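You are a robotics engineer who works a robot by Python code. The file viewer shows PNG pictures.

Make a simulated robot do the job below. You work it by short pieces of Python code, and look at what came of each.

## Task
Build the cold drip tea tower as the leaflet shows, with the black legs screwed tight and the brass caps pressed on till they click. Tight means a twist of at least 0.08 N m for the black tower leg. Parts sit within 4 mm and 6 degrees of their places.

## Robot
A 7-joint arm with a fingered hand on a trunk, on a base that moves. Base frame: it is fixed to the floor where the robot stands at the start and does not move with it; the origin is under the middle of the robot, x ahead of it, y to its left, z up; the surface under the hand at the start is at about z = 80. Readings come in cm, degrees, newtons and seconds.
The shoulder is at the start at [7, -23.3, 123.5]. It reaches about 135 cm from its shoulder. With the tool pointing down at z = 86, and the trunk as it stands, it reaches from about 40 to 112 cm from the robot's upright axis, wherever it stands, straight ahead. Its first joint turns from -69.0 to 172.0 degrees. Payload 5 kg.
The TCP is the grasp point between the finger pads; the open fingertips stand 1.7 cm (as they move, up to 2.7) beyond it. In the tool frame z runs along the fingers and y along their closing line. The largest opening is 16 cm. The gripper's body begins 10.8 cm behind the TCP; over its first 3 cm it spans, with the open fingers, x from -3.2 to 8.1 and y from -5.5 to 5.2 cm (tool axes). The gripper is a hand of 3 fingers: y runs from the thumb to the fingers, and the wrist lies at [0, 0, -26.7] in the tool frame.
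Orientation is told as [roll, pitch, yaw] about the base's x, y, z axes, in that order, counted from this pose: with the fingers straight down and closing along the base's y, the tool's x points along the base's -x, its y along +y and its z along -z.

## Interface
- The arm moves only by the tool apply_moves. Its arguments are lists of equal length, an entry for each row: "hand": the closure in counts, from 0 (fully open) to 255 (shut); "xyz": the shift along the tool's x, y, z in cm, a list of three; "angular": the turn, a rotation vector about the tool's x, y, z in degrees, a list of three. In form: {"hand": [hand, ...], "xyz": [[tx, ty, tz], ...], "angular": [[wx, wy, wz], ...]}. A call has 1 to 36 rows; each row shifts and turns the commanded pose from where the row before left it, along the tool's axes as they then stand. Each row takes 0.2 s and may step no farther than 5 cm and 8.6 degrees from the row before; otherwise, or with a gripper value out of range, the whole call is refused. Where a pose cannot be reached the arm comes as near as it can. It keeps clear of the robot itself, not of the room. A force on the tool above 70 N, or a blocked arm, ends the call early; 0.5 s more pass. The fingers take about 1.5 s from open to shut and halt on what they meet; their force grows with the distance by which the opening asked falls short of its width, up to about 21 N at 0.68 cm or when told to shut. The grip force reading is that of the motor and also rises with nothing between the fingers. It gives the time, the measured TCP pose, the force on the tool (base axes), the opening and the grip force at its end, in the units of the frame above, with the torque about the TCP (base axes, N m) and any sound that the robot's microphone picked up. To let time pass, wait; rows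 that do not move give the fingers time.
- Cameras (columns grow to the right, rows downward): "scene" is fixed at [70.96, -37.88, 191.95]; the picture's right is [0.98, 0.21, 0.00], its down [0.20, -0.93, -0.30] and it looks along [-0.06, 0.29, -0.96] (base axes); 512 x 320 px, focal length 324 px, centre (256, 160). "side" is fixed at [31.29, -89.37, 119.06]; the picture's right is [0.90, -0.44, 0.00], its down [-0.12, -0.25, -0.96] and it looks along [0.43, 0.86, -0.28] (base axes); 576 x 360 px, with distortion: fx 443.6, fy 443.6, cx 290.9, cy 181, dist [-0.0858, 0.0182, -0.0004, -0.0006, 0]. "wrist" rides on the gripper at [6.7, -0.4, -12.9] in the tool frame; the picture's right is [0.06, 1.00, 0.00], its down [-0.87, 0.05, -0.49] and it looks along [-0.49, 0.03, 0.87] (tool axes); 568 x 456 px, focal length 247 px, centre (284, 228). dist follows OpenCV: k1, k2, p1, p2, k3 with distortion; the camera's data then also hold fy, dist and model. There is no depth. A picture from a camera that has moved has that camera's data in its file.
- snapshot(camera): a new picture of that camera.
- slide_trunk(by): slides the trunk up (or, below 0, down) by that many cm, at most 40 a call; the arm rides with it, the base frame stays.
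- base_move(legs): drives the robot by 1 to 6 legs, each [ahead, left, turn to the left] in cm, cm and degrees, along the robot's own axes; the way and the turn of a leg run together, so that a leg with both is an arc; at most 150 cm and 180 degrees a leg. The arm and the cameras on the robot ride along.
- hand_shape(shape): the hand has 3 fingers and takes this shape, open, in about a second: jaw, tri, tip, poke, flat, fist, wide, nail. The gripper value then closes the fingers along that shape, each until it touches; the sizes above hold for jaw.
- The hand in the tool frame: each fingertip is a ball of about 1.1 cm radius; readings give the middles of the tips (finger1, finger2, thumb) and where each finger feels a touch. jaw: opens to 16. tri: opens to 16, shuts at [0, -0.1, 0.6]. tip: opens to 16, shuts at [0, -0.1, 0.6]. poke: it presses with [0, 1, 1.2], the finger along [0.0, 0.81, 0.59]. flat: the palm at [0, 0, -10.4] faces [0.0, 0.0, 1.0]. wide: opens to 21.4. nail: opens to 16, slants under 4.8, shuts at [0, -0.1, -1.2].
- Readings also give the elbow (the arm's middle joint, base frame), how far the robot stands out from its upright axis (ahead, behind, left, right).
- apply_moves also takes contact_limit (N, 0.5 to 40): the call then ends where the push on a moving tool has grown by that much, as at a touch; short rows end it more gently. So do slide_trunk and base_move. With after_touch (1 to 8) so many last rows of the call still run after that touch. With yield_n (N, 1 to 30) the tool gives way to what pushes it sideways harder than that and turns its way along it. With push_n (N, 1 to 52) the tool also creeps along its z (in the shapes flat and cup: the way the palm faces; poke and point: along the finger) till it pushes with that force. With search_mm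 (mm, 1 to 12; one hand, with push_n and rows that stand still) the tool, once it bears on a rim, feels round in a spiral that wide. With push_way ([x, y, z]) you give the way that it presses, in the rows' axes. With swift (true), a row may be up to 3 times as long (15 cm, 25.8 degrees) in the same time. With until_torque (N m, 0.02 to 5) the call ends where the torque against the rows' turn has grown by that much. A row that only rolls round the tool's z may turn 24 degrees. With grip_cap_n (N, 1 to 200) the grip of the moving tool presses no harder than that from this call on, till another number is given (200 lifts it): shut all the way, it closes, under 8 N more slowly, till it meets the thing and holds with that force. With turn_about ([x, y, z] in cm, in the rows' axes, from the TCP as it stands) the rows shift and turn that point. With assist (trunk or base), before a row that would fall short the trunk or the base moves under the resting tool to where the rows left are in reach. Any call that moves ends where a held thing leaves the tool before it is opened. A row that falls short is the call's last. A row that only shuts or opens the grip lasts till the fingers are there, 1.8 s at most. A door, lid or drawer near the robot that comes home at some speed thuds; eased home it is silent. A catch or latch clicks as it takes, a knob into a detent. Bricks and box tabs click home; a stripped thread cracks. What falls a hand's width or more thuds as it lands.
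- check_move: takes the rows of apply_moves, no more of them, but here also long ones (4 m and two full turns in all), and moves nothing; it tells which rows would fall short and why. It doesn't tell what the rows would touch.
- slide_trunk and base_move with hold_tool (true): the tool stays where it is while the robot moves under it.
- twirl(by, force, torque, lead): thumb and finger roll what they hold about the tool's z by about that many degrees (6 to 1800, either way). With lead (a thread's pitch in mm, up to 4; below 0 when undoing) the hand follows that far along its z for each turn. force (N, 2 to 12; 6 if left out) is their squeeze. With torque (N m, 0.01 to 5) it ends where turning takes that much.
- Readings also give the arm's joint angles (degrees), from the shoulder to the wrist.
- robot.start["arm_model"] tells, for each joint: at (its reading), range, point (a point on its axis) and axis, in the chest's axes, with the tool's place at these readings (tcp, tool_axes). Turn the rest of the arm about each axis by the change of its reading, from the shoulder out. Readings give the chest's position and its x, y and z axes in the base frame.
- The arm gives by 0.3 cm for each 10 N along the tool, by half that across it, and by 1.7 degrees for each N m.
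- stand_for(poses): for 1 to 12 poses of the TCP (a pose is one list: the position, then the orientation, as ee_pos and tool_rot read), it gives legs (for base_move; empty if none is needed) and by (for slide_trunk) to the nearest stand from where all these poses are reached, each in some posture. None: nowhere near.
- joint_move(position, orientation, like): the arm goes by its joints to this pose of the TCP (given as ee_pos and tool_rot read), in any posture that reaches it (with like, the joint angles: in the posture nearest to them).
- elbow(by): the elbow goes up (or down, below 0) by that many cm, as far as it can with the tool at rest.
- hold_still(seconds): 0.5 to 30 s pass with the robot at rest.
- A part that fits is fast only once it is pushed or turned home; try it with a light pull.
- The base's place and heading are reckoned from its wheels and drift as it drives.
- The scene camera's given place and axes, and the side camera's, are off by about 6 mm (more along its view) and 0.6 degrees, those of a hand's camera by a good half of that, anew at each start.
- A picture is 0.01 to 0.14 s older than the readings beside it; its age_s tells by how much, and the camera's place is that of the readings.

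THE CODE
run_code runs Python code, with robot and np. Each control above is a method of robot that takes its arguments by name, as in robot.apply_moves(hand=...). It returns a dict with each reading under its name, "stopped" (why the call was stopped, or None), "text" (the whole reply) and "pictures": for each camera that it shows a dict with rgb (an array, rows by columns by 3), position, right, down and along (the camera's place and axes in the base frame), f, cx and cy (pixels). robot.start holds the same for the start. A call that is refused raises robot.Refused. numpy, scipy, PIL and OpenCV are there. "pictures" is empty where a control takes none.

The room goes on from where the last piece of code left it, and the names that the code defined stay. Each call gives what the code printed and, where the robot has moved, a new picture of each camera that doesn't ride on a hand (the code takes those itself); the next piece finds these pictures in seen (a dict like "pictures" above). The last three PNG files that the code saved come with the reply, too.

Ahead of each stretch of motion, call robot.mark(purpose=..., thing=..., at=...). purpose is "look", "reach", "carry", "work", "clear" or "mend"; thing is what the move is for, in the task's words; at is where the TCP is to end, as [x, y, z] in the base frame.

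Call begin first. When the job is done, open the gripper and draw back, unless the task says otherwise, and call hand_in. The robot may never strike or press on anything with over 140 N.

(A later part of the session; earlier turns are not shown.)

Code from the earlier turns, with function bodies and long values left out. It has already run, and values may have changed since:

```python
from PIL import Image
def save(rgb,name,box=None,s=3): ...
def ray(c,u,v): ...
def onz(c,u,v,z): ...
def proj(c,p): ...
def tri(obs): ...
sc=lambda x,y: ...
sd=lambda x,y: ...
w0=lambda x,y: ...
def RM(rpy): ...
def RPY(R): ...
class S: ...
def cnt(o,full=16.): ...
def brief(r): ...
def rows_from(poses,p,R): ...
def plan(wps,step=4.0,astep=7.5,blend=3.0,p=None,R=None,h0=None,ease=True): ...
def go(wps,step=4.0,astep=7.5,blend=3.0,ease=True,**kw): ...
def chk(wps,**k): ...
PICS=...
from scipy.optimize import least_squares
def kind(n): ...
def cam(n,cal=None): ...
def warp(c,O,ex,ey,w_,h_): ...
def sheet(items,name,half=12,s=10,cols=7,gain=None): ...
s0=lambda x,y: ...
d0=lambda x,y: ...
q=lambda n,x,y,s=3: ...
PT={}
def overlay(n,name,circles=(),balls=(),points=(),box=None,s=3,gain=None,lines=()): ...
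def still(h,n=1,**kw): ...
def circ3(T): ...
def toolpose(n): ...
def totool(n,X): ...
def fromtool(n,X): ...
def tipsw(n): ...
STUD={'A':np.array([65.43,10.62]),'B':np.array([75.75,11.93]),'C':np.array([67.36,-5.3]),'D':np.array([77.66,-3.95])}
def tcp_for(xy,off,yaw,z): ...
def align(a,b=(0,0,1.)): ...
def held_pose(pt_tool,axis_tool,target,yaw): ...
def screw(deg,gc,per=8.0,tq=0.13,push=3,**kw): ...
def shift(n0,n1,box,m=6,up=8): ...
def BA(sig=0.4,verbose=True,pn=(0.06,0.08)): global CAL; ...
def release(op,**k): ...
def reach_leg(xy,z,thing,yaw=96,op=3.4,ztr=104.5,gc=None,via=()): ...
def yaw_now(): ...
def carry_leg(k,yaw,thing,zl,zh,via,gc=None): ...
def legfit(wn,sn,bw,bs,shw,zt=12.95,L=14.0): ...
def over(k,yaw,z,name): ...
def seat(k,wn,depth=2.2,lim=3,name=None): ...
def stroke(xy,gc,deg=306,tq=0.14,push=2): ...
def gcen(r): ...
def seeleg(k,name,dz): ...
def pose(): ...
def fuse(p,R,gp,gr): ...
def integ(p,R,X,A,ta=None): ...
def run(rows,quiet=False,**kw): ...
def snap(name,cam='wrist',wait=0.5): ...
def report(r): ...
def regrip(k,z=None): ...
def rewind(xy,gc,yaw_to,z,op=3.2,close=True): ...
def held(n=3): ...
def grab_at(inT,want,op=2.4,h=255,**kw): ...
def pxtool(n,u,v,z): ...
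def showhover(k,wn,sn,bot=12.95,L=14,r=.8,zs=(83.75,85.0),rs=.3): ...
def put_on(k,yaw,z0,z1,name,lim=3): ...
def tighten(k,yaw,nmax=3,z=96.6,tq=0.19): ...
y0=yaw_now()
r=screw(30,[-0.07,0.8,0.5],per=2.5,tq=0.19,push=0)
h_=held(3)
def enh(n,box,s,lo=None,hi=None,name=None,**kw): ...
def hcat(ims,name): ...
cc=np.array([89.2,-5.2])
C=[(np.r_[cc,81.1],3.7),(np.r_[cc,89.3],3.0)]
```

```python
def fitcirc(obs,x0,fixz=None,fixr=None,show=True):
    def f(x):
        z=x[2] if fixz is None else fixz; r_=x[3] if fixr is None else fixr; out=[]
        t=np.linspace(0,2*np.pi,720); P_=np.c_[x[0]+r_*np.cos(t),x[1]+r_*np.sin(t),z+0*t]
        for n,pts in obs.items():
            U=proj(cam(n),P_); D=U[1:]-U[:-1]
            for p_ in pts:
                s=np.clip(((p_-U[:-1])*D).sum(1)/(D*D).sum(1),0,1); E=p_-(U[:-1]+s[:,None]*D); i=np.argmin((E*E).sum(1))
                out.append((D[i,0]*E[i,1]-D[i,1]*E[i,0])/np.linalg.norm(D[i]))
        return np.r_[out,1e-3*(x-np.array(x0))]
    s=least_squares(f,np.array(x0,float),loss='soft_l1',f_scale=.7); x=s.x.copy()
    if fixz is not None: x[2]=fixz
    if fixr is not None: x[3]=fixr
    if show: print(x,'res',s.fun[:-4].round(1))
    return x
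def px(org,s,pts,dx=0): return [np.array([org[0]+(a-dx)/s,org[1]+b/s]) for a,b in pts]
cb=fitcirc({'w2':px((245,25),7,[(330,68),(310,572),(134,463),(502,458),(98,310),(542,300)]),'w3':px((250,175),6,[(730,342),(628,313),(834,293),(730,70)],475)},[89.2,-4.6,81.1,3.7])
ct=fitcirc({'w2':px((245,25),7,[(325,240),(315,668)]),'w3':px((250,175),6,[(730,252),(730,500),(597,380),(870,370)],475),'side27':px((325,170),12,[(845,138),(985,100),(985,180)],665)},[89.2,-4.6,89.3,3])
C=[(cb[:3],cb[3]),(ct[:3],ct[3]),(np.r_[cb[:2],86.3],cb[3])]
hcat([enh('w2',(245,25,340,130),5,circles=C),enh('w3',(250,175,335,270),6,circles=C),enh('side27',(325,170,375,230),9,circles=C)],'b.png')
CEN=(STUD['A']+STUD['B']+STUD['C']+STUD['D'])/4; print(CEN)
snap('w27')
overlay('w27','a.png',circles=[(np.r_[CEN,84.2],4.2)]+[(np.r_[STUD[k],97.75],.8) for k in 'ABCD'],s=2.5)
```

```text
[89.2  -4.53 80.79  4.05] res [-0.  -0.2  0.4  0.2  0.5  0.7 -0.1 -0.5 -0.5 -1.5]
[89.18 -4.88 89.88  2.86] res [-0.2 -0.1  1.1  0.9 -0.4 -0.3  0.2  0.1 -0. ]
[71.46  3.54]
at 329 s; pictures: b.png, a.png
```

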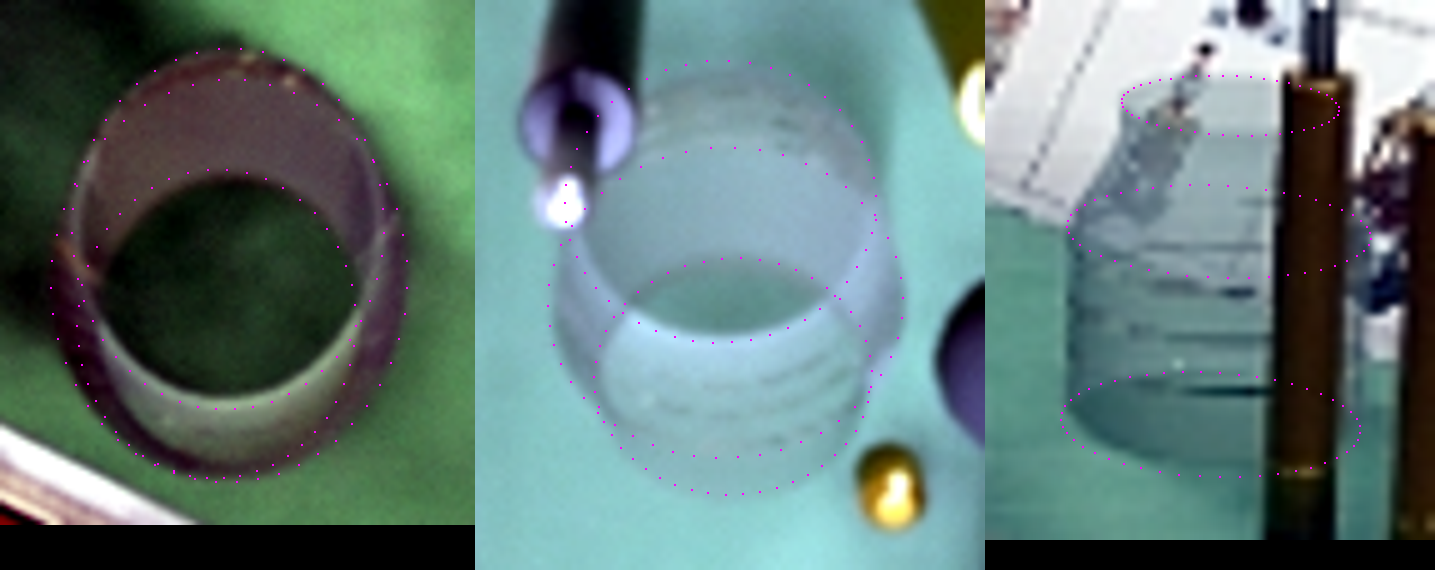

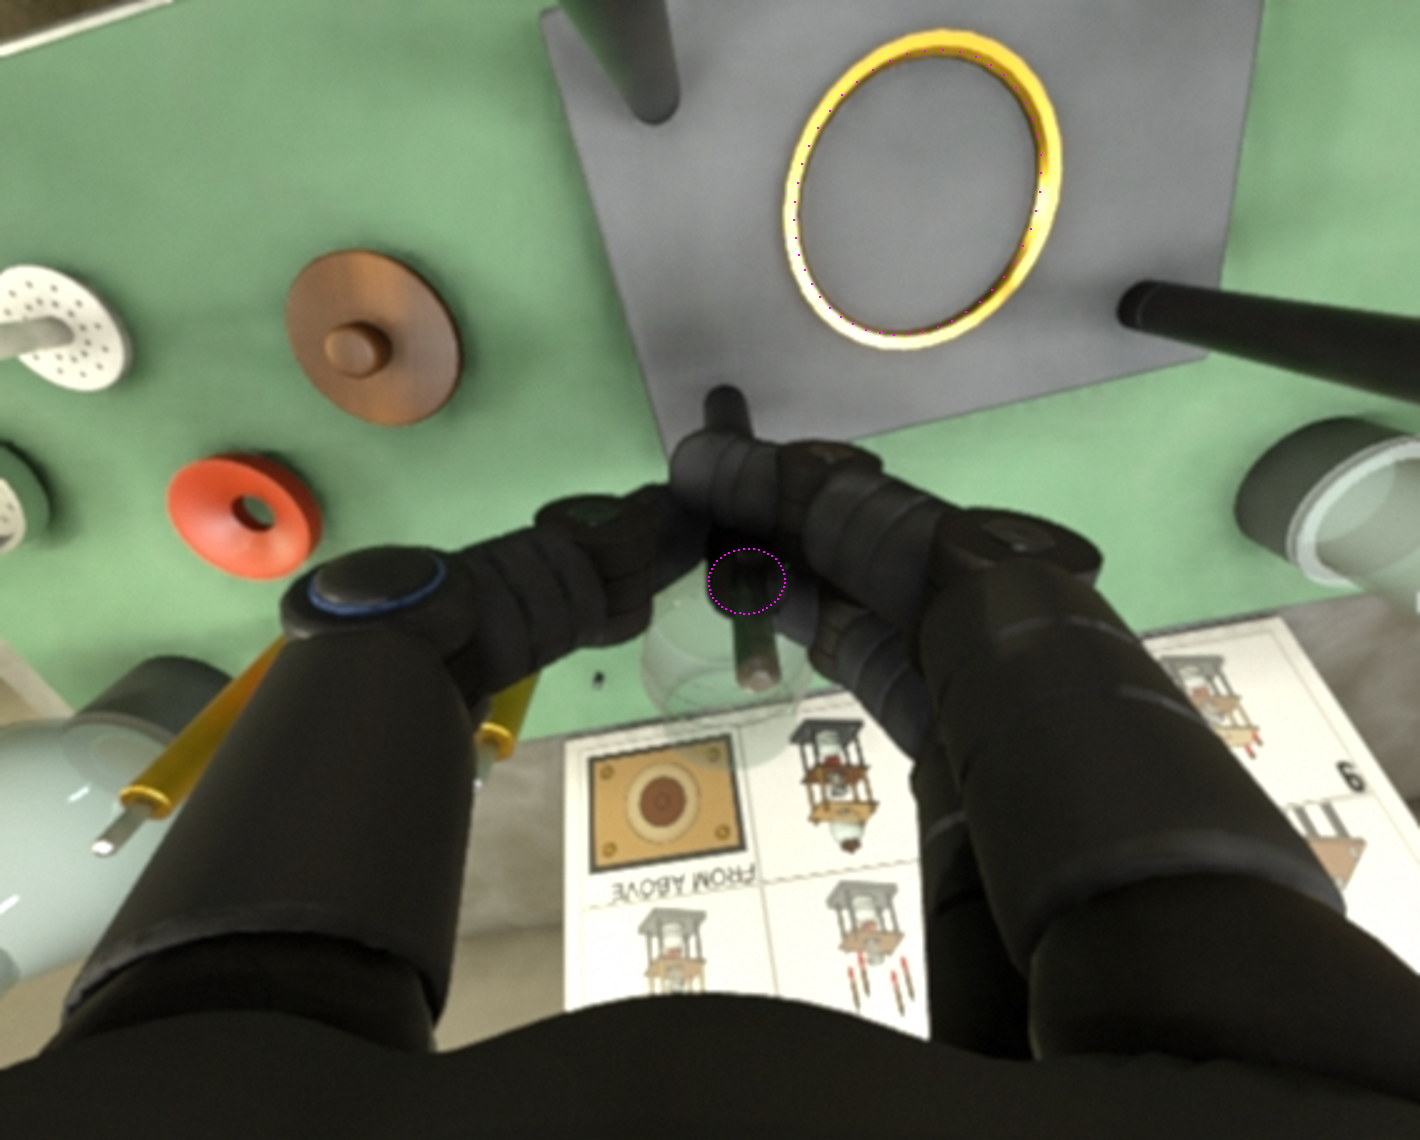

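```python
def shape(s):
    r=robot.hand_shape(shape=s); S.last=r; S.hand=0; S.log.append({k:v for k,v in r.items() if k!='pictures'}); report(r); return r
p,R=pose(); robot.mark(purpose='clear',thing='black tower leg',at=[p[0],p[1],104.5])
shape('jaw')
CAR=np.array([89.2,-4.75]); YT=8.2
robot.mark(purpose='reach',thing='carafe',at=[89.2,-4.7,85.3])
go([(np.r_[p[:2],104.5],R,0),(np.r_[CAR,104],[0,0,90],cnt(10.4)),(np.r_[CAR,93],[0,0,90+YT],cnt(10.4))],step=3.5,astep=8.2,blend=2)
snap('w28')
C=[(np.r_[CAR,81.1],4.0),(np.r_[CAR,89.9],2.86),(np.r_[CAR,86.3],4.0)]
enh('w28',(190,90,380,290),5,name='a.png',circles=C)
```

```text
None | t 330.3 est [77.5  -4.4  96.05] [ 0.6 -0.6 -9.4] dev [ 0.   -0.01  0.  ] F [-0.3, 0.5, 0.4] T [0.01, -0.01, 0.0] op 15.91 ff 0.0 gc None j [111.6, 22.4, -111.6, 99.4, -73.3, 17.0, 85.6] None {}
None | t 334.6 est [89.21 -4.77 92.95] [ 0.1  0.1 98.2] dev [ 0.04 -0.07 -0.16] F [0.6, 1.1, 0.2] T [-0.03, -0.03, -0.02] op 10.21 ff 0.1 gc None j [113.0, 12.9, -125.7, 80.5, -63.9, 26.8, -31.3] [210.0, -150.0] {}
at 335 s; pictures: scene, side, a.png
```

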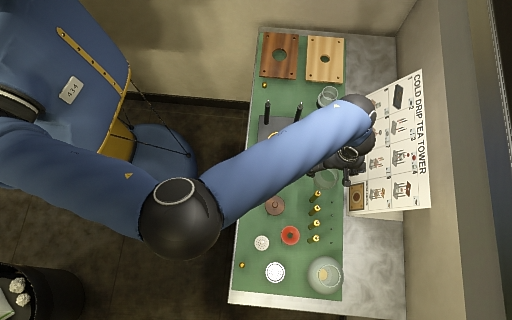

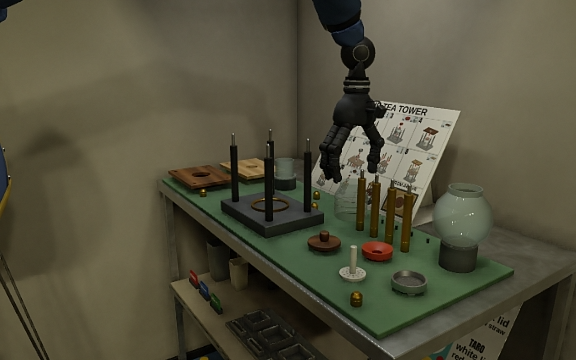

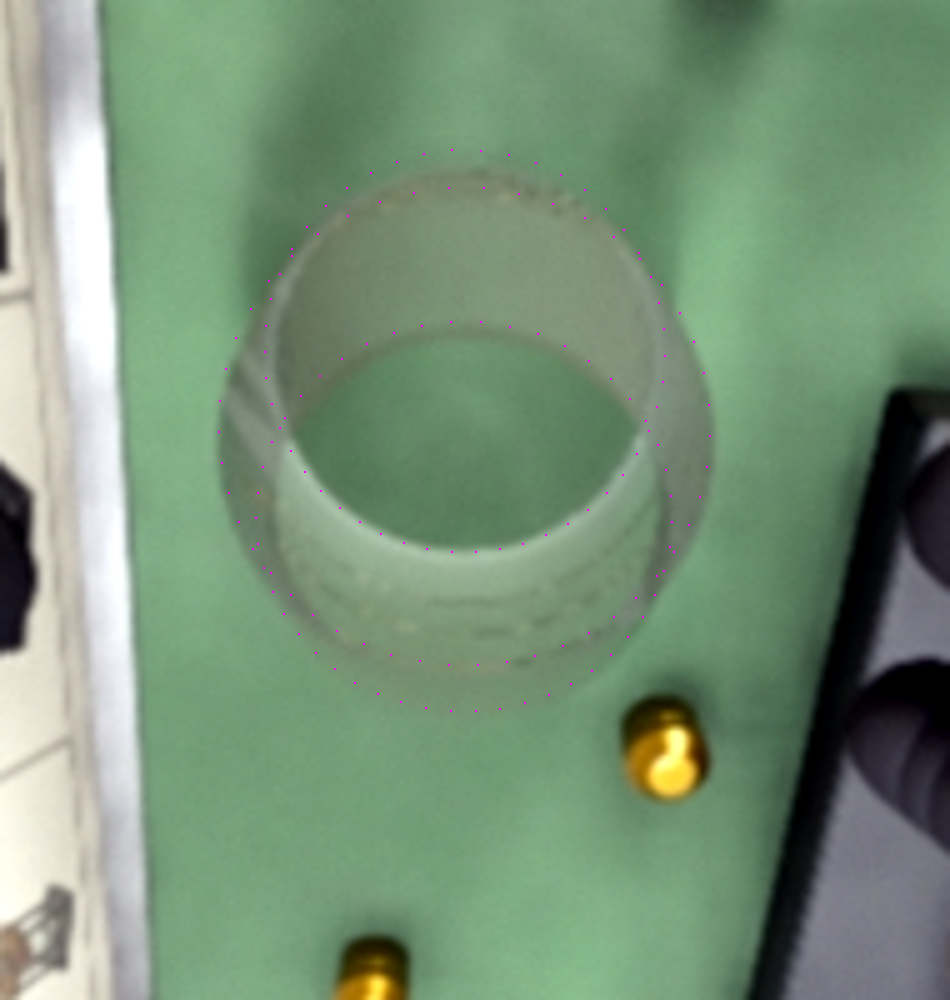

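```python
CAR=np.array([89.2,-4.63])
tg=tcp_for(CAR,(0,0.05),90+YT,85.2)
go([(tg,[0,0,90+YT],cnt(9.6))],step=2.5,quiet=True)
r=still(255,grip_cap_n=10); print(r['fingertips'],r.get('touch'))
snap('w29')
C=[(np.r_[CAR,81.1],3.9),(np.r_[CAR,89.9],2.86),(np.r_[CAR,86.3],3.9)]
enh('w29',(160,110,410,370),4,name='a.png',circles=C)
```

```text
None | t 337.9 est [89.24 -4.63 85.17] [ 0.1  0.1 98.1] dev [-0.02  0.   -0.07] F [-0.07, 0.05, 0.14] T [0.01, -0.01, 0.01] op 7.08 ff 10.2 gc [-0.07 -0.01] j [107.6, 12.6, -126.3, 79.5, -61.1, 22.3, -30.8] [210.0, -150.0] {}
[[1.5, 4.49, 0.65], [-1.52, 4.6, 0.61], [0.01, -4.91, 0.44]] [[1.14, 3.69, 0.58], [-1.28, 3.69, 0.69], [-0.11, -3.91, 0.52]]
at 338 s; pictures: scene, side, a.png
```

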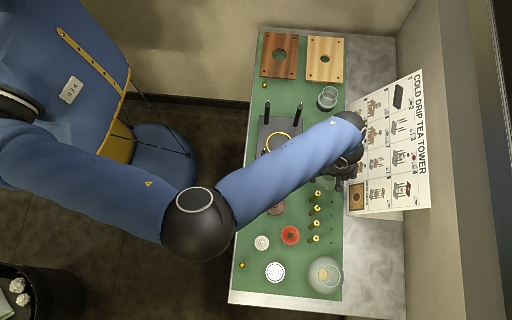

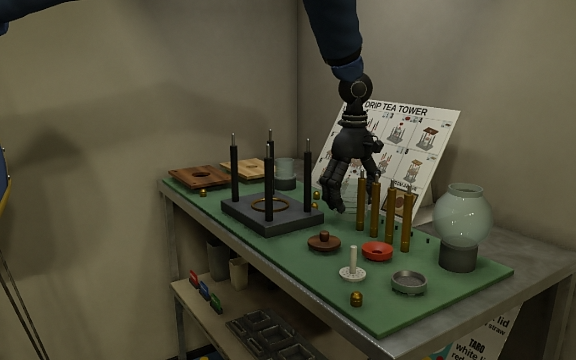

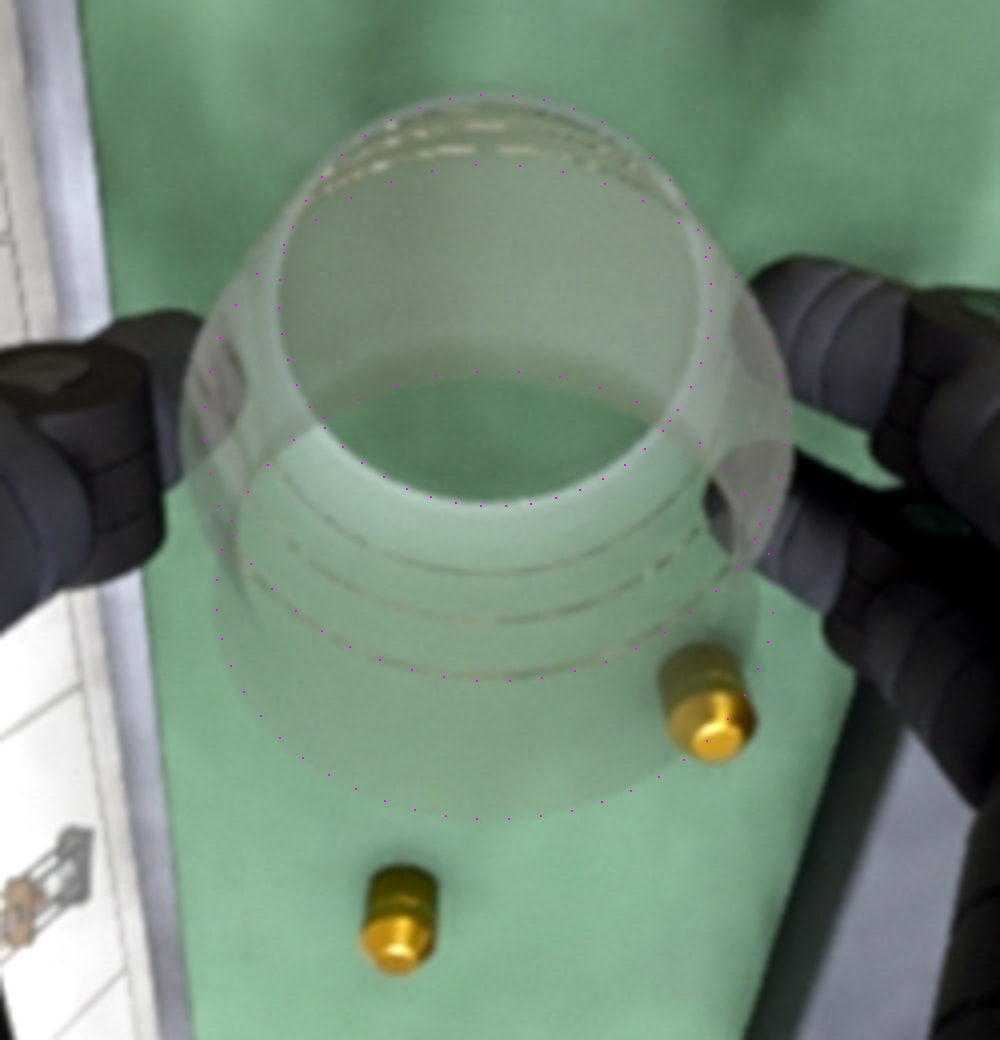

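```python
XT=np.array([np.cos(np.radians(YT)),np.sin(np.radians(YT))]); YTv=np.array([-XT[1],XT[0]])
S.off=np.array([-0.05,0.0]); p,R=pose(); tg=tcp_for(CEN,S.off,90+YT,89.3)
robot.mark(purpose='carry',thing='carafe',at=[*tg[:2].round(1),87.9])
go([(np.r_[p[:2],92.5],R),(np.r_[CEN+16.5*XT,93.2],R),(np.r_[tg[:2],93.2],[0,0,90+YT]),(tg,None)],step=3,blend=4)
snap('w30'); print(fromtool('w30',[*S.off,4.1]))
C=[(fromtool('w30',[*S.off,4.1]),3.9),(fromtool('w30',[*S.off,-4.7]),2.86),(np.r_[CEN,84.3],4.4)]
enh('w30',(160,100,410,340),4.5,name='a.png',circles=C)
```

```text
None | t 341.2 est [71.4   3.47 89.32] [ 0.1  0.  98.3] dev [-0.21 -0.06  0.06] F [-0.1, 0.0, -1.4] T [-0.01, 0.01, 0.01] op 7.06 ff 10.3 gc [-0.17  0.01] j [112.2, 13.9, -118.4, 104.5, -63.1, 15.3, -9.6] [180.0, -170.0] {}
[71.37  3.5  85.21]
at 341 s; pictures: scene, side, a.png
```

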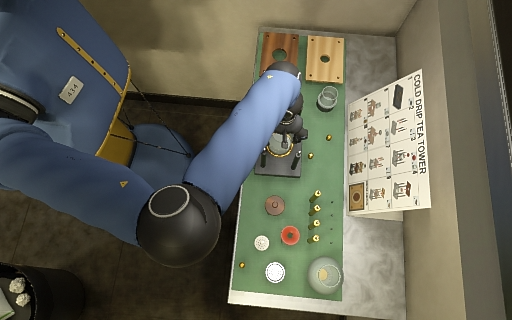

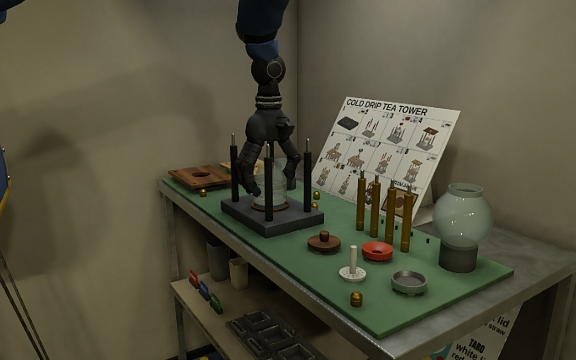

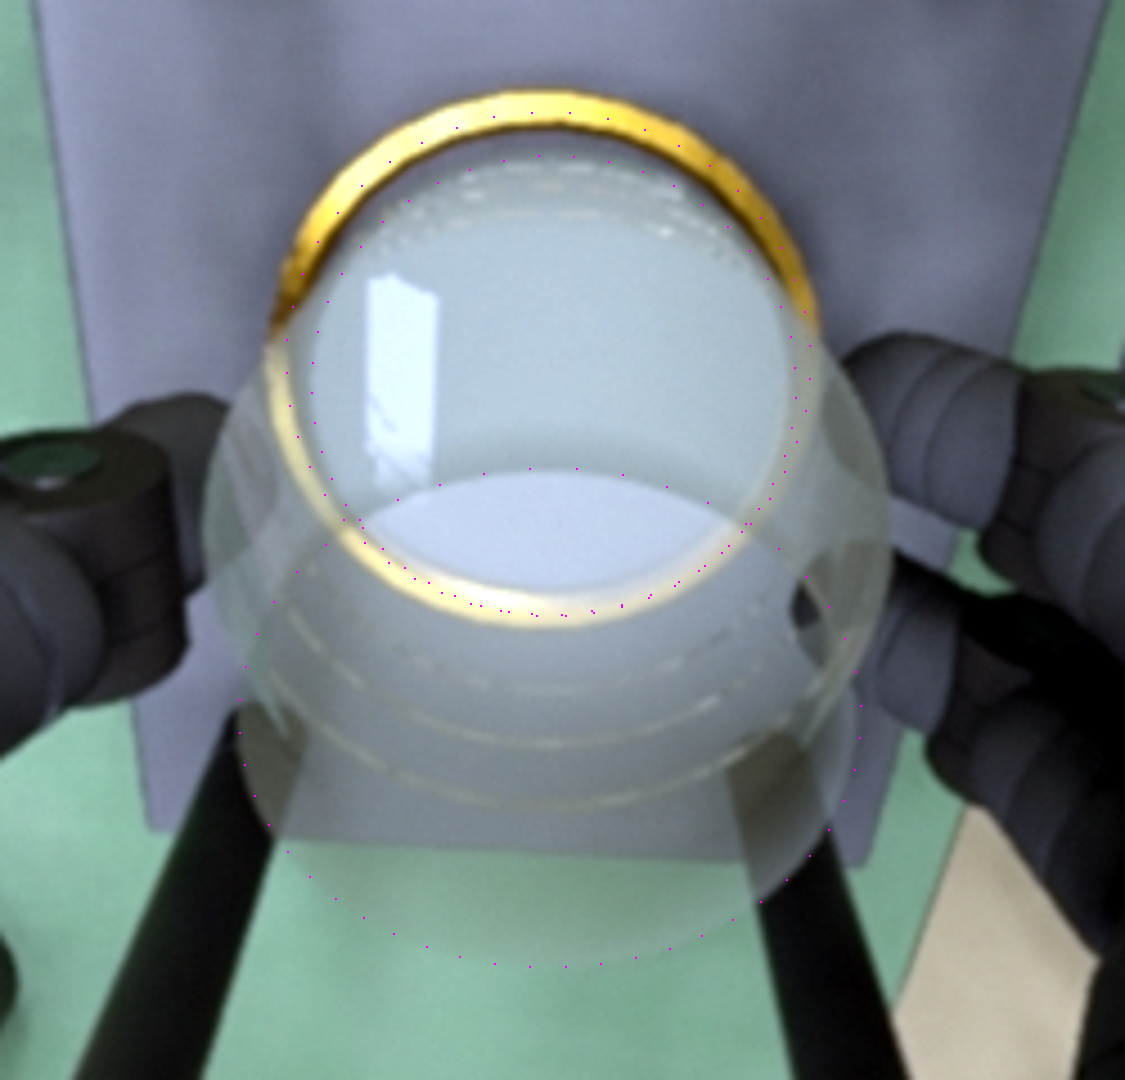

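```python
def lower(dxy,depth,lim=3,step=0.3,R1=None):
    p,R=pose(); d=np.r_[dxy,0]; R1=R if R1 is None else R1
    return go([(p+d+[0,0,-0.25],R1),(p+d+[0,0,-depth],R1)],step=step,blend=0.1,ease=False,contact_limit=lim)
r=lower([0.05,-0.03],1.9,lim=3.5)
snap('w31'); print(fromtool('w31',[*S.off,4.1]))
C=[(fromtool('w31',[*S.off,4.1]),3.9),(fromtool('w31',[*S.off,-4.7]),2.86),(np.r_[CEN,84.3],4.4)]
enh('w31',(160,100,410,340),3.5,name='a.png',circles=C)
```

```text
stopped in row 7: the force on the tool changed by as much as was asked; the commanded pose now lies on the row's line, as far along as the tool got | t 343.1 est [71.46  3.47 87.93] [ 0.1  0.  98.3] dev [0.06 0.15 0.52] F [-0.9, -0.3, -0.2] T [0.02, -0.04, -0.02] op 7.06 ff 9.9 gc [-0.07  0.02] j [111.1, 13.9, -118.7, 104.2, -62.7, 14.2, -9.8] [180.0, -170.0] {}
[71.46  3.53 83.79]
at 343 s; pictures: scene, side, a.png
```

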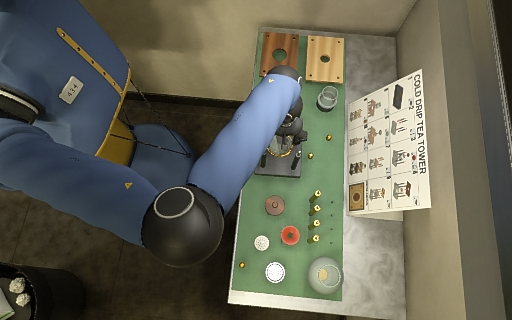

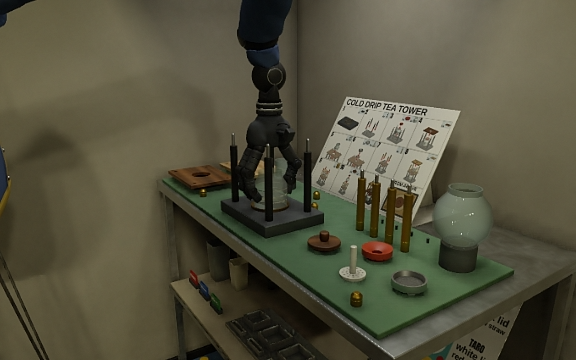

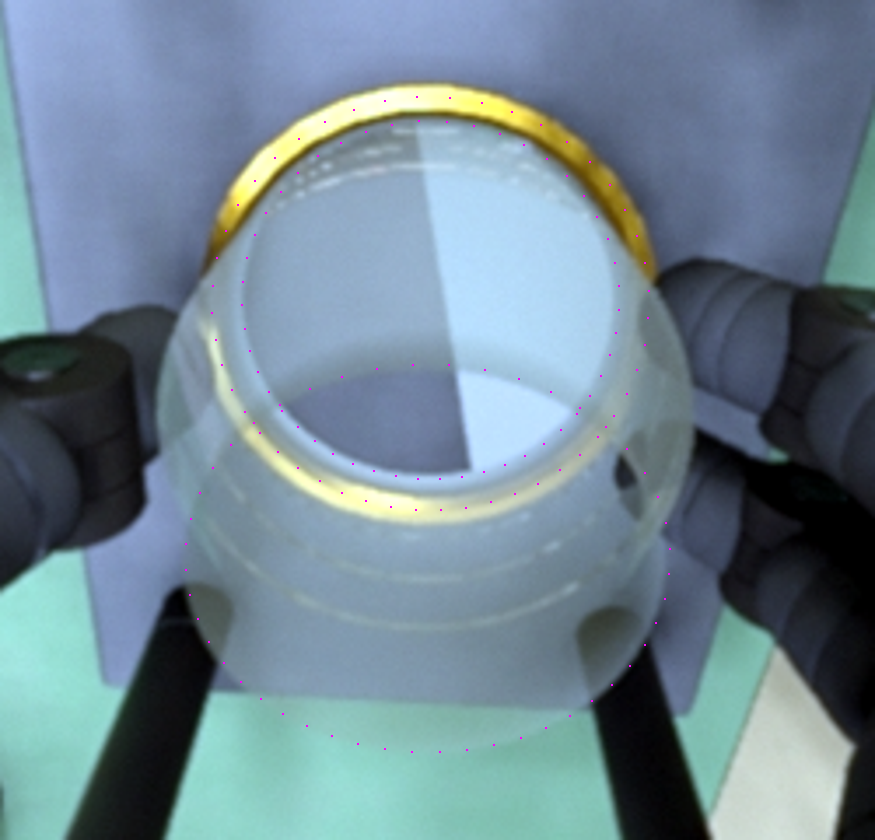

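```python
snap('side31','side',0)
hcat([enh('side31',(355,232,400,270),14),enh('w3',(365,8,440,95),6),enh('w27',(58,172,138,240),7)],'a.png')
```

```text
at 343 s; pictures: a.png
```

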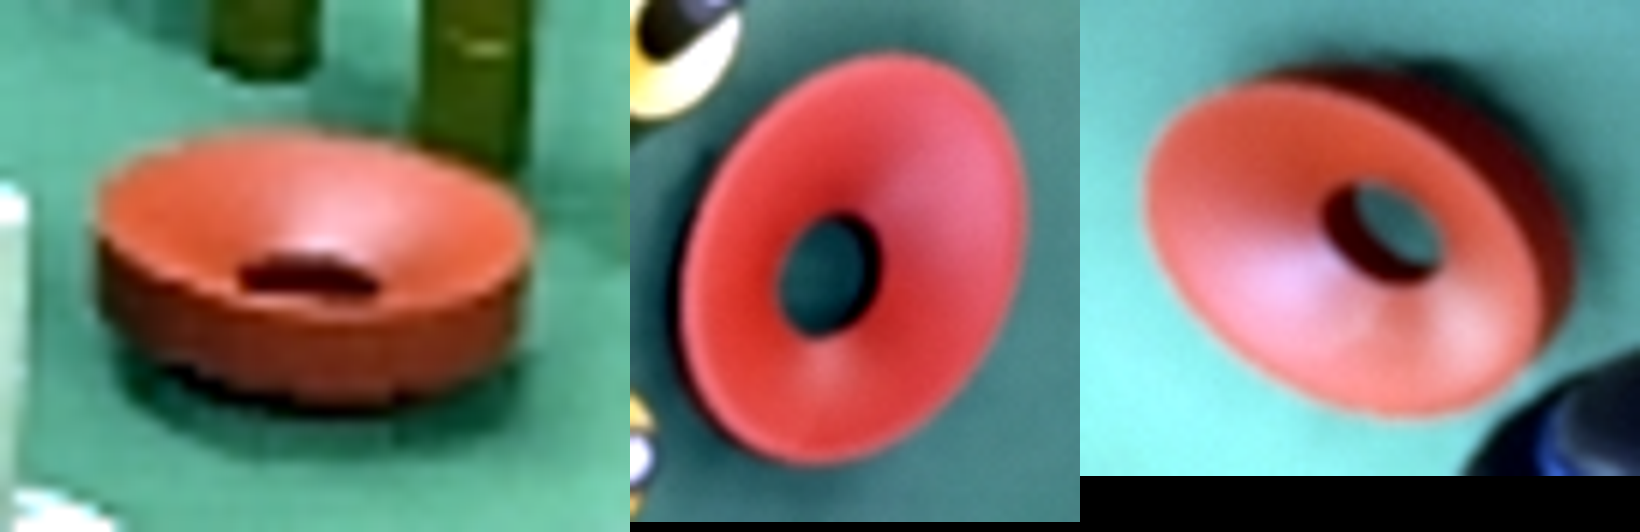

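```python
fr=fitcirc({'side31':px((355,232),14,[(95,212),(535,243),(300,130),(320,322)]),'w3':px((365,8),6,[(895,51),(1029,210),(810,466),(679,310),(760,110),(950,390)],630),'w27':px((58,172),7,[(1143,195),(1280,80),(1545,320),(1410,421),(1240,350)],1080)},[81,-26.2,83.3,2.9])
# brass legs: shoulders
br={'r1':[('side0',150+849/4,80+394/4),('scene0',220+391/4,20+692/4)],
'r2':[('w3',1044/3,430/3),('side0',150+906/4,80+412/4)],
'r3':[('w3',1074/3,254/3),('side0',150+968/4,80+431/4)],
'r4':[('w3',1112/3,36/3),('side0',150+1035/4,80+456/4),('w27',146/2.5,801/2.5)]}
for k,o in br.items():
    PT[k],e=tri([(cam(n),u,v) for n,u,v in o]); print(k,PT[k],e)
C=[(fr[:3],fr[3]),(fr[:3]-[0,0,1.3],fr[3]),(np.r_[fr[:2],81.1],2.5)]
hcat([enh('side31',(355,232,400,270),14,circles=C),enh('w27',(58,172,138,240),7,circles=C)],'a.png')
```

```text
[ 81.   -26.17  83.06   3.06] res [-0.6  0.2  0.3  0.3 -0.1  0.6  0.5 -0.2  0.  -0.6  0.  -0.  -0.1  0.3 -0.5]
r1 [ 86.14 -12.95  93.08] [0.08, 0.08]
r2 [ 86.7  -17.45  93.15] [0.0, 0.0]
r3 [ 87.25 -21.9   93.25] [0.01, 0.01]
r4 [ 87.72 -26.38  93.1 ] [0.03, 0.05, 0.05]
at 343 s; pictures: a.png
```

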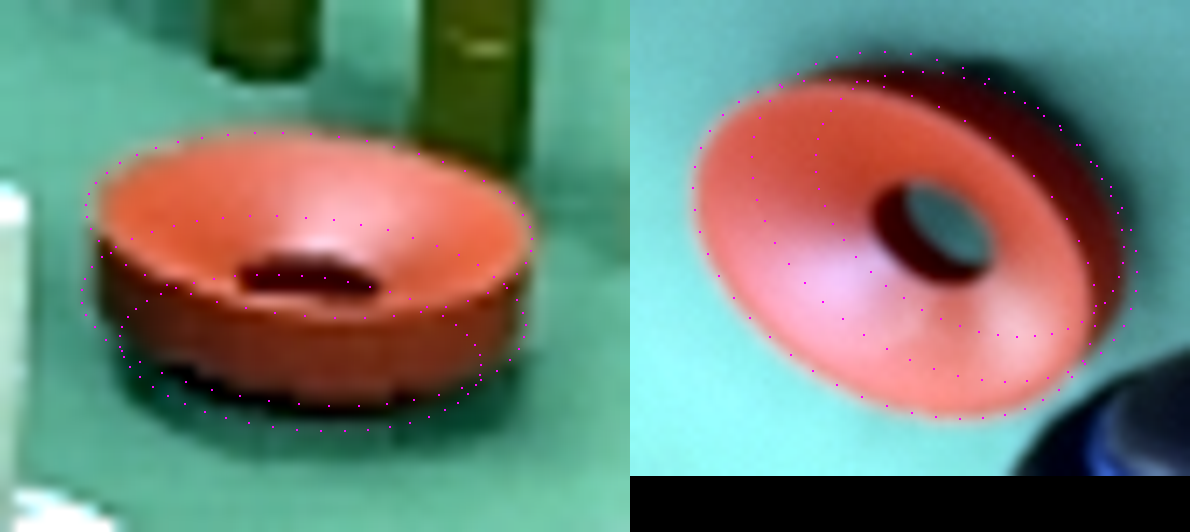

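```python
FUN=np.array([81.0,-26.17])
p,R=pose(); robot.mark(purpose='clear',thing='carafe',at=[p[0],p[1],104])
release(9.4)
robot.mark(purpose='reach',thing='red funnel',at=[81,-26.2,83.05])
go([(np.r_[p[:2],104.5],R,cnt(9.4)),(np.array([76,-14,104]),[0,0,40],cnt(8.5)),(np.r_[FUN,100],[0,0,YT],cnt(8)),(np.r_[FUN,88],None,None)],step=3.6,astep=8.2,blend=2)
snap('w32')
enh('w32',(200,110,370,270),5,name='a.png',circles=[(np.r_[FUN,83.05],3.0)])
```

```text
None | t 349.7 est [ 80.96 -26.2   87.94] [ 0.1 -0.   8.2] dev [-0.15 -0.11 -0.21] F [0.3, 0.0, -0.5] T [-0.02, -0.01, -0.03] op 8.05 ff 0.0 gc None j [111.1, 36.6, -123.6, 97.6, -67.3, 13.8, 50.5] [120.0, -230.0] {}
at 350 s; pictures: scene, side, a.png
```

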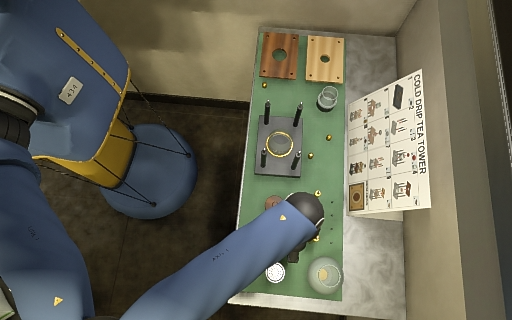

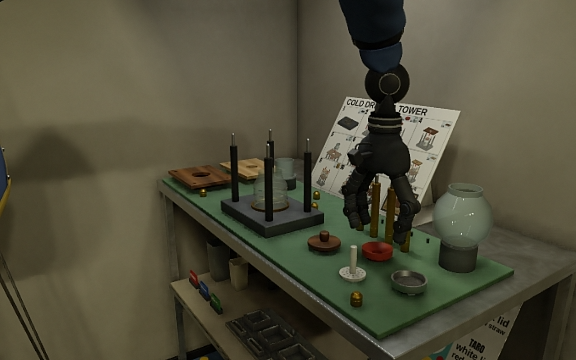

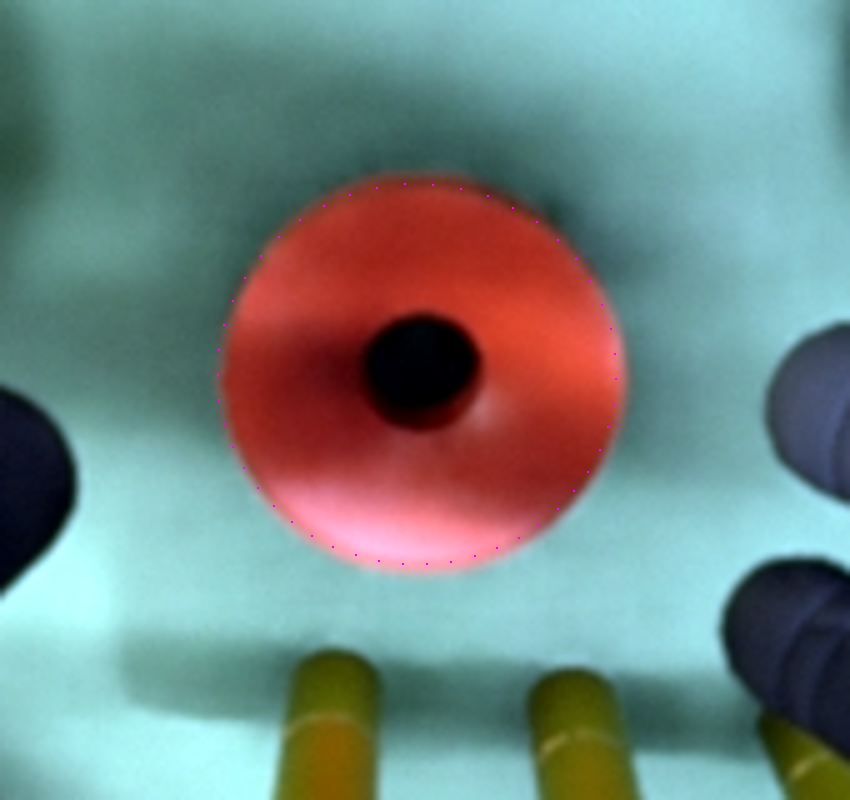

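```python
FUN=np.array([81.03,-26.05])
tg=tcp_for(FUN,(0,0.08),YT,83.08)
go([(tg,[0,0,YT],cnt(7.3))],step=2.0)
r=still(255,grip_cap_n=8); print(r['fingertips'],r.get('touch'))
snap('w33')
enh('w33',(180,120,390,320),4,name='a.png',circles=[(np.r_[FUN,83.05],3.06)])
```

```text
None | t 351.0 est [ 81.03 -26.17  83.06] [ 0.1 -0.   8.1] dev [-0.03 -0.15 -0.06] F [-0.1, -0.5, -0.2] T [-0.02, 0.0, 0.0] op 7.22 ff 0.0 gc None j [108.2, 35.9, -125.0, 96.5, -64.4, 11.7, 51.0] [120.0, -230.0] {}
None | t 352.3 est [ 81.03 -26.17  83.06] [ 0.1 -0.   8.1] dev [-0.01 -0.1  -0.04] F [-0.4, 0.11, 0.25] T [0.05, -0.01, 0.02] op 5.28 ff 8.0 gc [0.27 0.18] j [108.2, 35.9, -125.0, 96.5, -64.4, 11.7, 51.0] [120.0, -230.0] {}
[[1.49, 3.68, 0.55], [-1.52, 3.65, 0.59], [-0.03, -3.77, 0.49]] [[1.23, 3.03, 0.67], [-1.26, 2.77, 0.58], [0.04, -2.82, 0.49]]
at 352 s; pictures: scene, side, a.png
```

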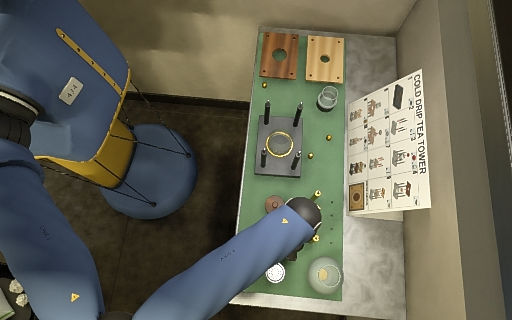

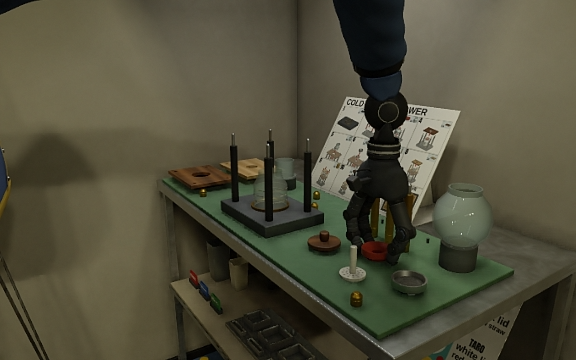

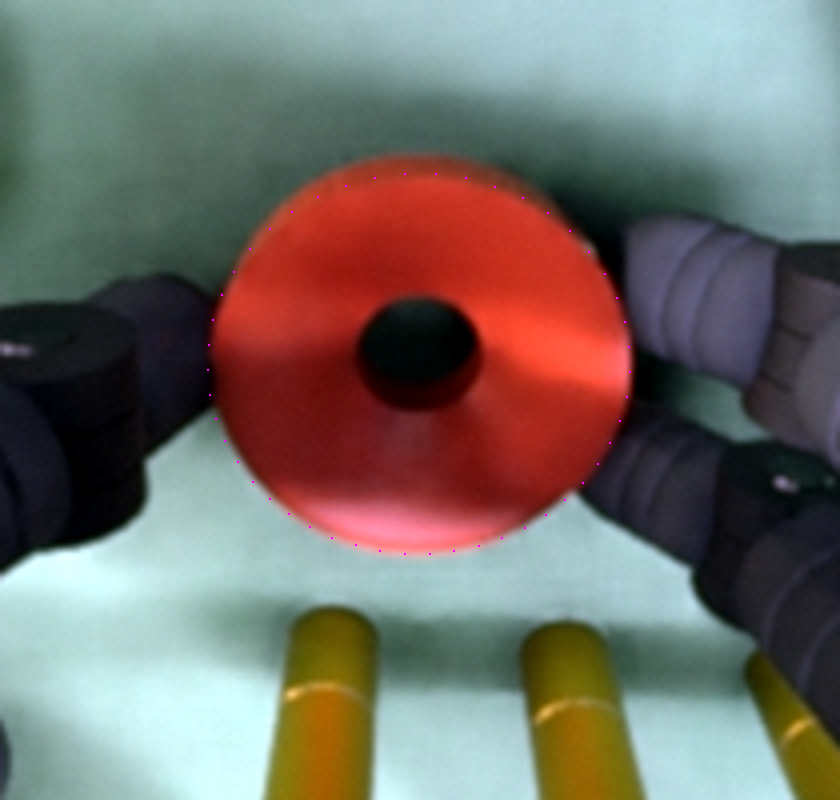

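```python
S.off=totool('w33',np.r_[FUN,83.05])[:2]+[0,0.02]; print(S.off)
p,R=pose(); tg=tcp_for(CEN,S.off,90+YT,95.6)
robot.mark(purpose='carry',thing='red funnel',at=[*tg[:2].round(1),93.8])
go([(np.r_[p[:2],98],R),(np.array([78,-17,104.5]),[0,0,35]),(np.r_[tg[:2],104.5],[0,0,90+YT]),(tg,None)],step=3.5,astep=8.2,blend=2.5)
snap('w34'); snap('side34','side',0); print(fromtool('w34',[*S.off,0]))
C=[(fromtool('w34',[*S.off,0]),3.06),(np.r_[CEN,92.55],2.86),(np.r_[CEN,84.3],4.4)]
hcat([enh('w34',(180,100,390,320),4,circles=C),enh('side34',(245,140,295,215),12,circles=C)],'a.png')
```

```text
[-0.    0.12]
None | t 356.6 est [71.57  3.58 95.55] [ 0.  -0.  98.1] dev [-0.03  0.1  -0.17] F [0.6, 0.3, 0.7] T [0.02, -0.06, -0.05] op 5.21 ff 8.3 gc [0.21 0.17] j [118.1, 13.9, -118.7, 105.1, -62.5, 20.8, -8.6] [180.0, -170.0] {}
[71.41  3.61 95.52]
at 357 s; pictures: scene, side, a.png
```

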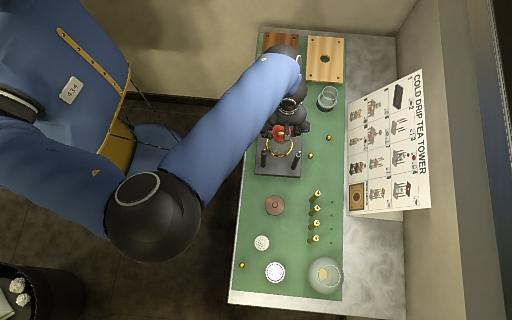

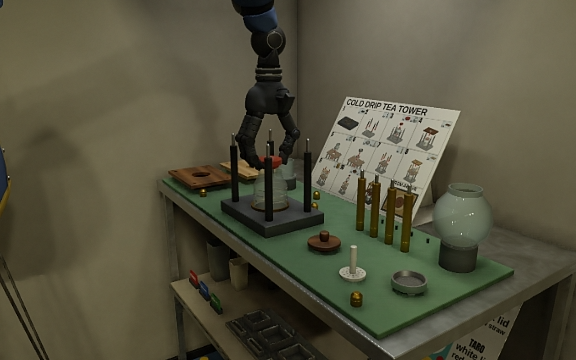

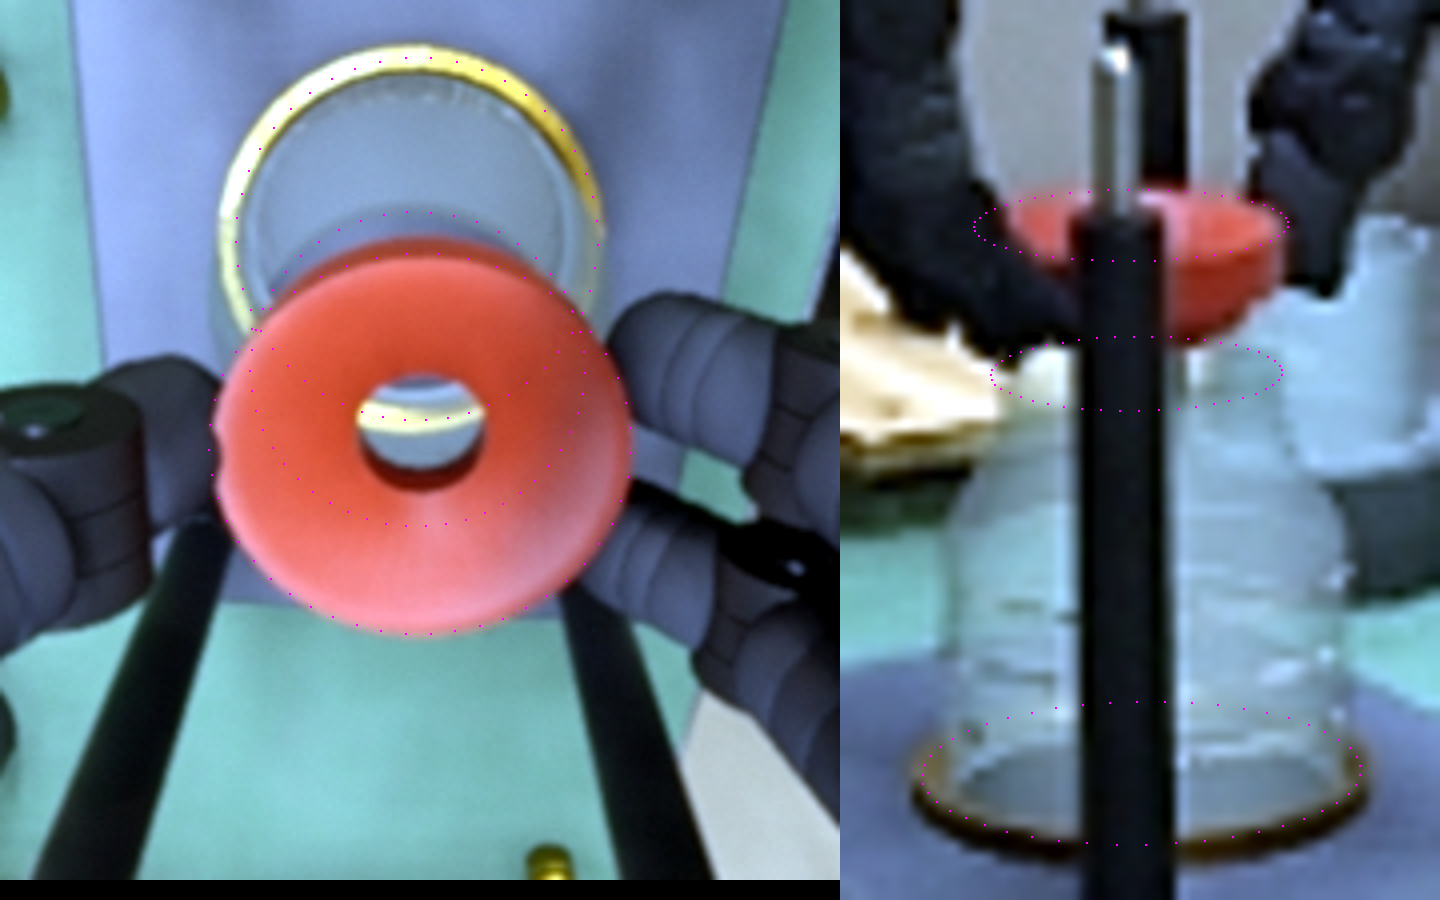

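```python
r=lower([0.06,-0.08],2.4,lim=2.5)
snap('w35'); snap('side35','side',0); print(fromtool('w35',[*S.off,0]))
C=[(fromtool('w35',[*S.off,0]),3.06),(np.r_[CEN,92.55],2.86),(np.r_[CEN,84.3],4.4)]
hcat([enh('w35',(180,100,390,320),3,circles=C),enh('side35',(245,150,295,205),12,circles=C)],'a.png')
```

```text
stopped in row 9: the force on the tool changed by as much as was asked; the commanded pose now lies on the row's line, as far along as the tool got | t 358.8 est [71.58  3.51 93.77] [ 0.1 -0.1 98. ] dev [-0.04 -0.1   0.65] F [0.7, -0.2, 0.8] T [0.02, 0.05, -0.01] op 5.19 ff 8.4 gc [0.05 0.11] j [117.2, 13.7, -119.8, 105.0, -61.3, 19.7, -8.5] [180.0, -170.0] {}
[71.45  3.49 93.78]
at 359 s; pictures: scene, side, a.png
```

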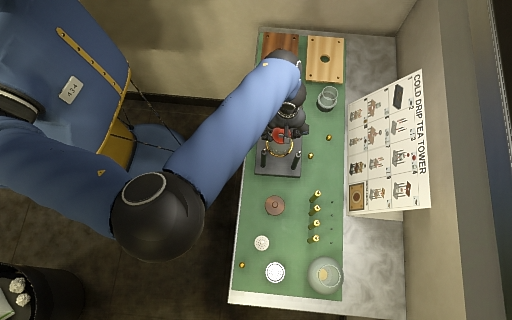

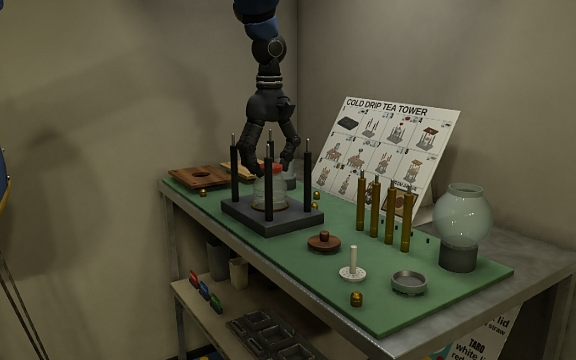

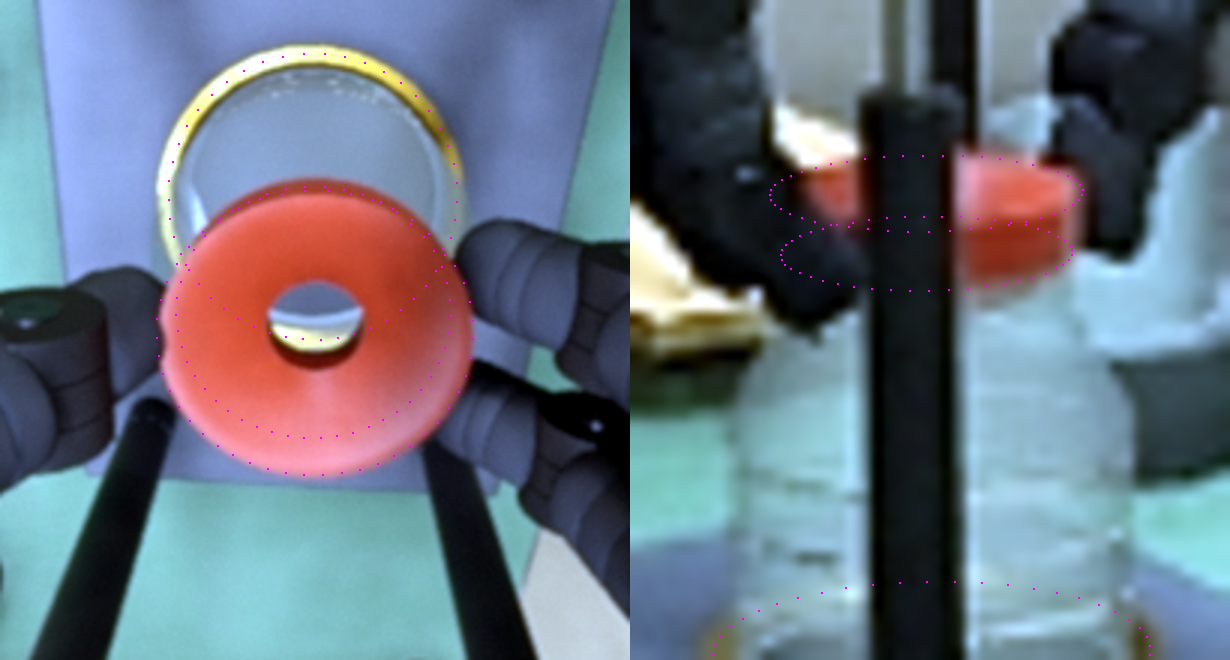

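```python
sh={'dh1':[q('w0',597,235,2),q('w13',1493,460),s0(177,204)],'dh2':[q('w0',600,364,2),s0(286,215),q('w3',1029,1130)],'dh3':[q('w0',784,354,2),s0(296,73)],'dh4':[q('w0',805,222,2)],
'lh1':[q('w0',602,437,2),s0(362,221),q('w2',1623,499)],'lh2':[q('w0',604,525,2),s0(472,231),q('w1',1704-211,1368-1257)],'lh3':[q('w0',757,518,2),s0(476,88)],'lh4':[q('w0',772,429,2),s0(370,79),q('w13',1635,880)]}
for k,o in sh.items():
    if len(o)>1: print(k,*tri([(cam(n),u,v) for n,u,v in o]),onz(cam('w0'),*o[0][1:],83.8))
    else: print(k,onz(cam('w0'),*o[0][1:],83.8))
for lab,cs in [('dark',[(571,211),(579,385),(803,372),(835,196)]),('light',[(581,419),(585,540),(774,532),(797,407)])]:
    X=np.array([onz(cam('w0'),a/2,b/2,83.8) for a,b in cs]); print(lab,X,np.linalg.norm(X-np.roll(X,1,0),axis=1),X.mean(0))
enh('side0',(160,150,300,200),12,name='a.png')
overlay('w0','b.png',box=(270,70,460,290),s=5)
```

```text
dh1 [60.09 31.36 83.98] [0.02, 0.08, 0.07] [60.12 31.36 83.8 ]
dh2 [70.46 32.56 83.91] [0.02, 0.05, 0.05] [70.48 32.58 83.8 ]
dh3 [68.5  48.42 83.93] [0.03, 0.03] [68.56 48.5  83.8 ]
dh4 [58.2  47.23 83.8 ]
lh1 [77.6  33.44 83.93] [0.01, 0.03, 0.04] [77.65 33.45 83.8 ]
lh2 [87.98 34.66 83.85] [0.0, 0.09, 0.09] [88.02 34.67 83.8 ]
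lh3 [85.99 50.49 83.97] [0.02, 0.02] [86.1  50.56 83.8 ]
lh4 [75.63 49.29 84.01] [0.06, 0.08, 0.13] [75.79 49.38 83.8 ]
dark [[58.58 29.23 83.8 ]
 [72.55 30.88 83.8 ]
 [70.07 50.64 83.8 ]
 [56.32 48.95 83.8 ]] [19.85 14.07 19.92 13.86] [64.38 39.92 83.8 ]
light [[75.9  31.31 83.8 ]
 [90.14 32.83 83.8 ]
 [87.8  52.82 83.8 ]
 [73.43 51.08 83.8 ]] [19.93 14.33 20.13 14.47] [81.82 42.01 83.8 ]
at 359 s; pictures: a.png, b.png
```

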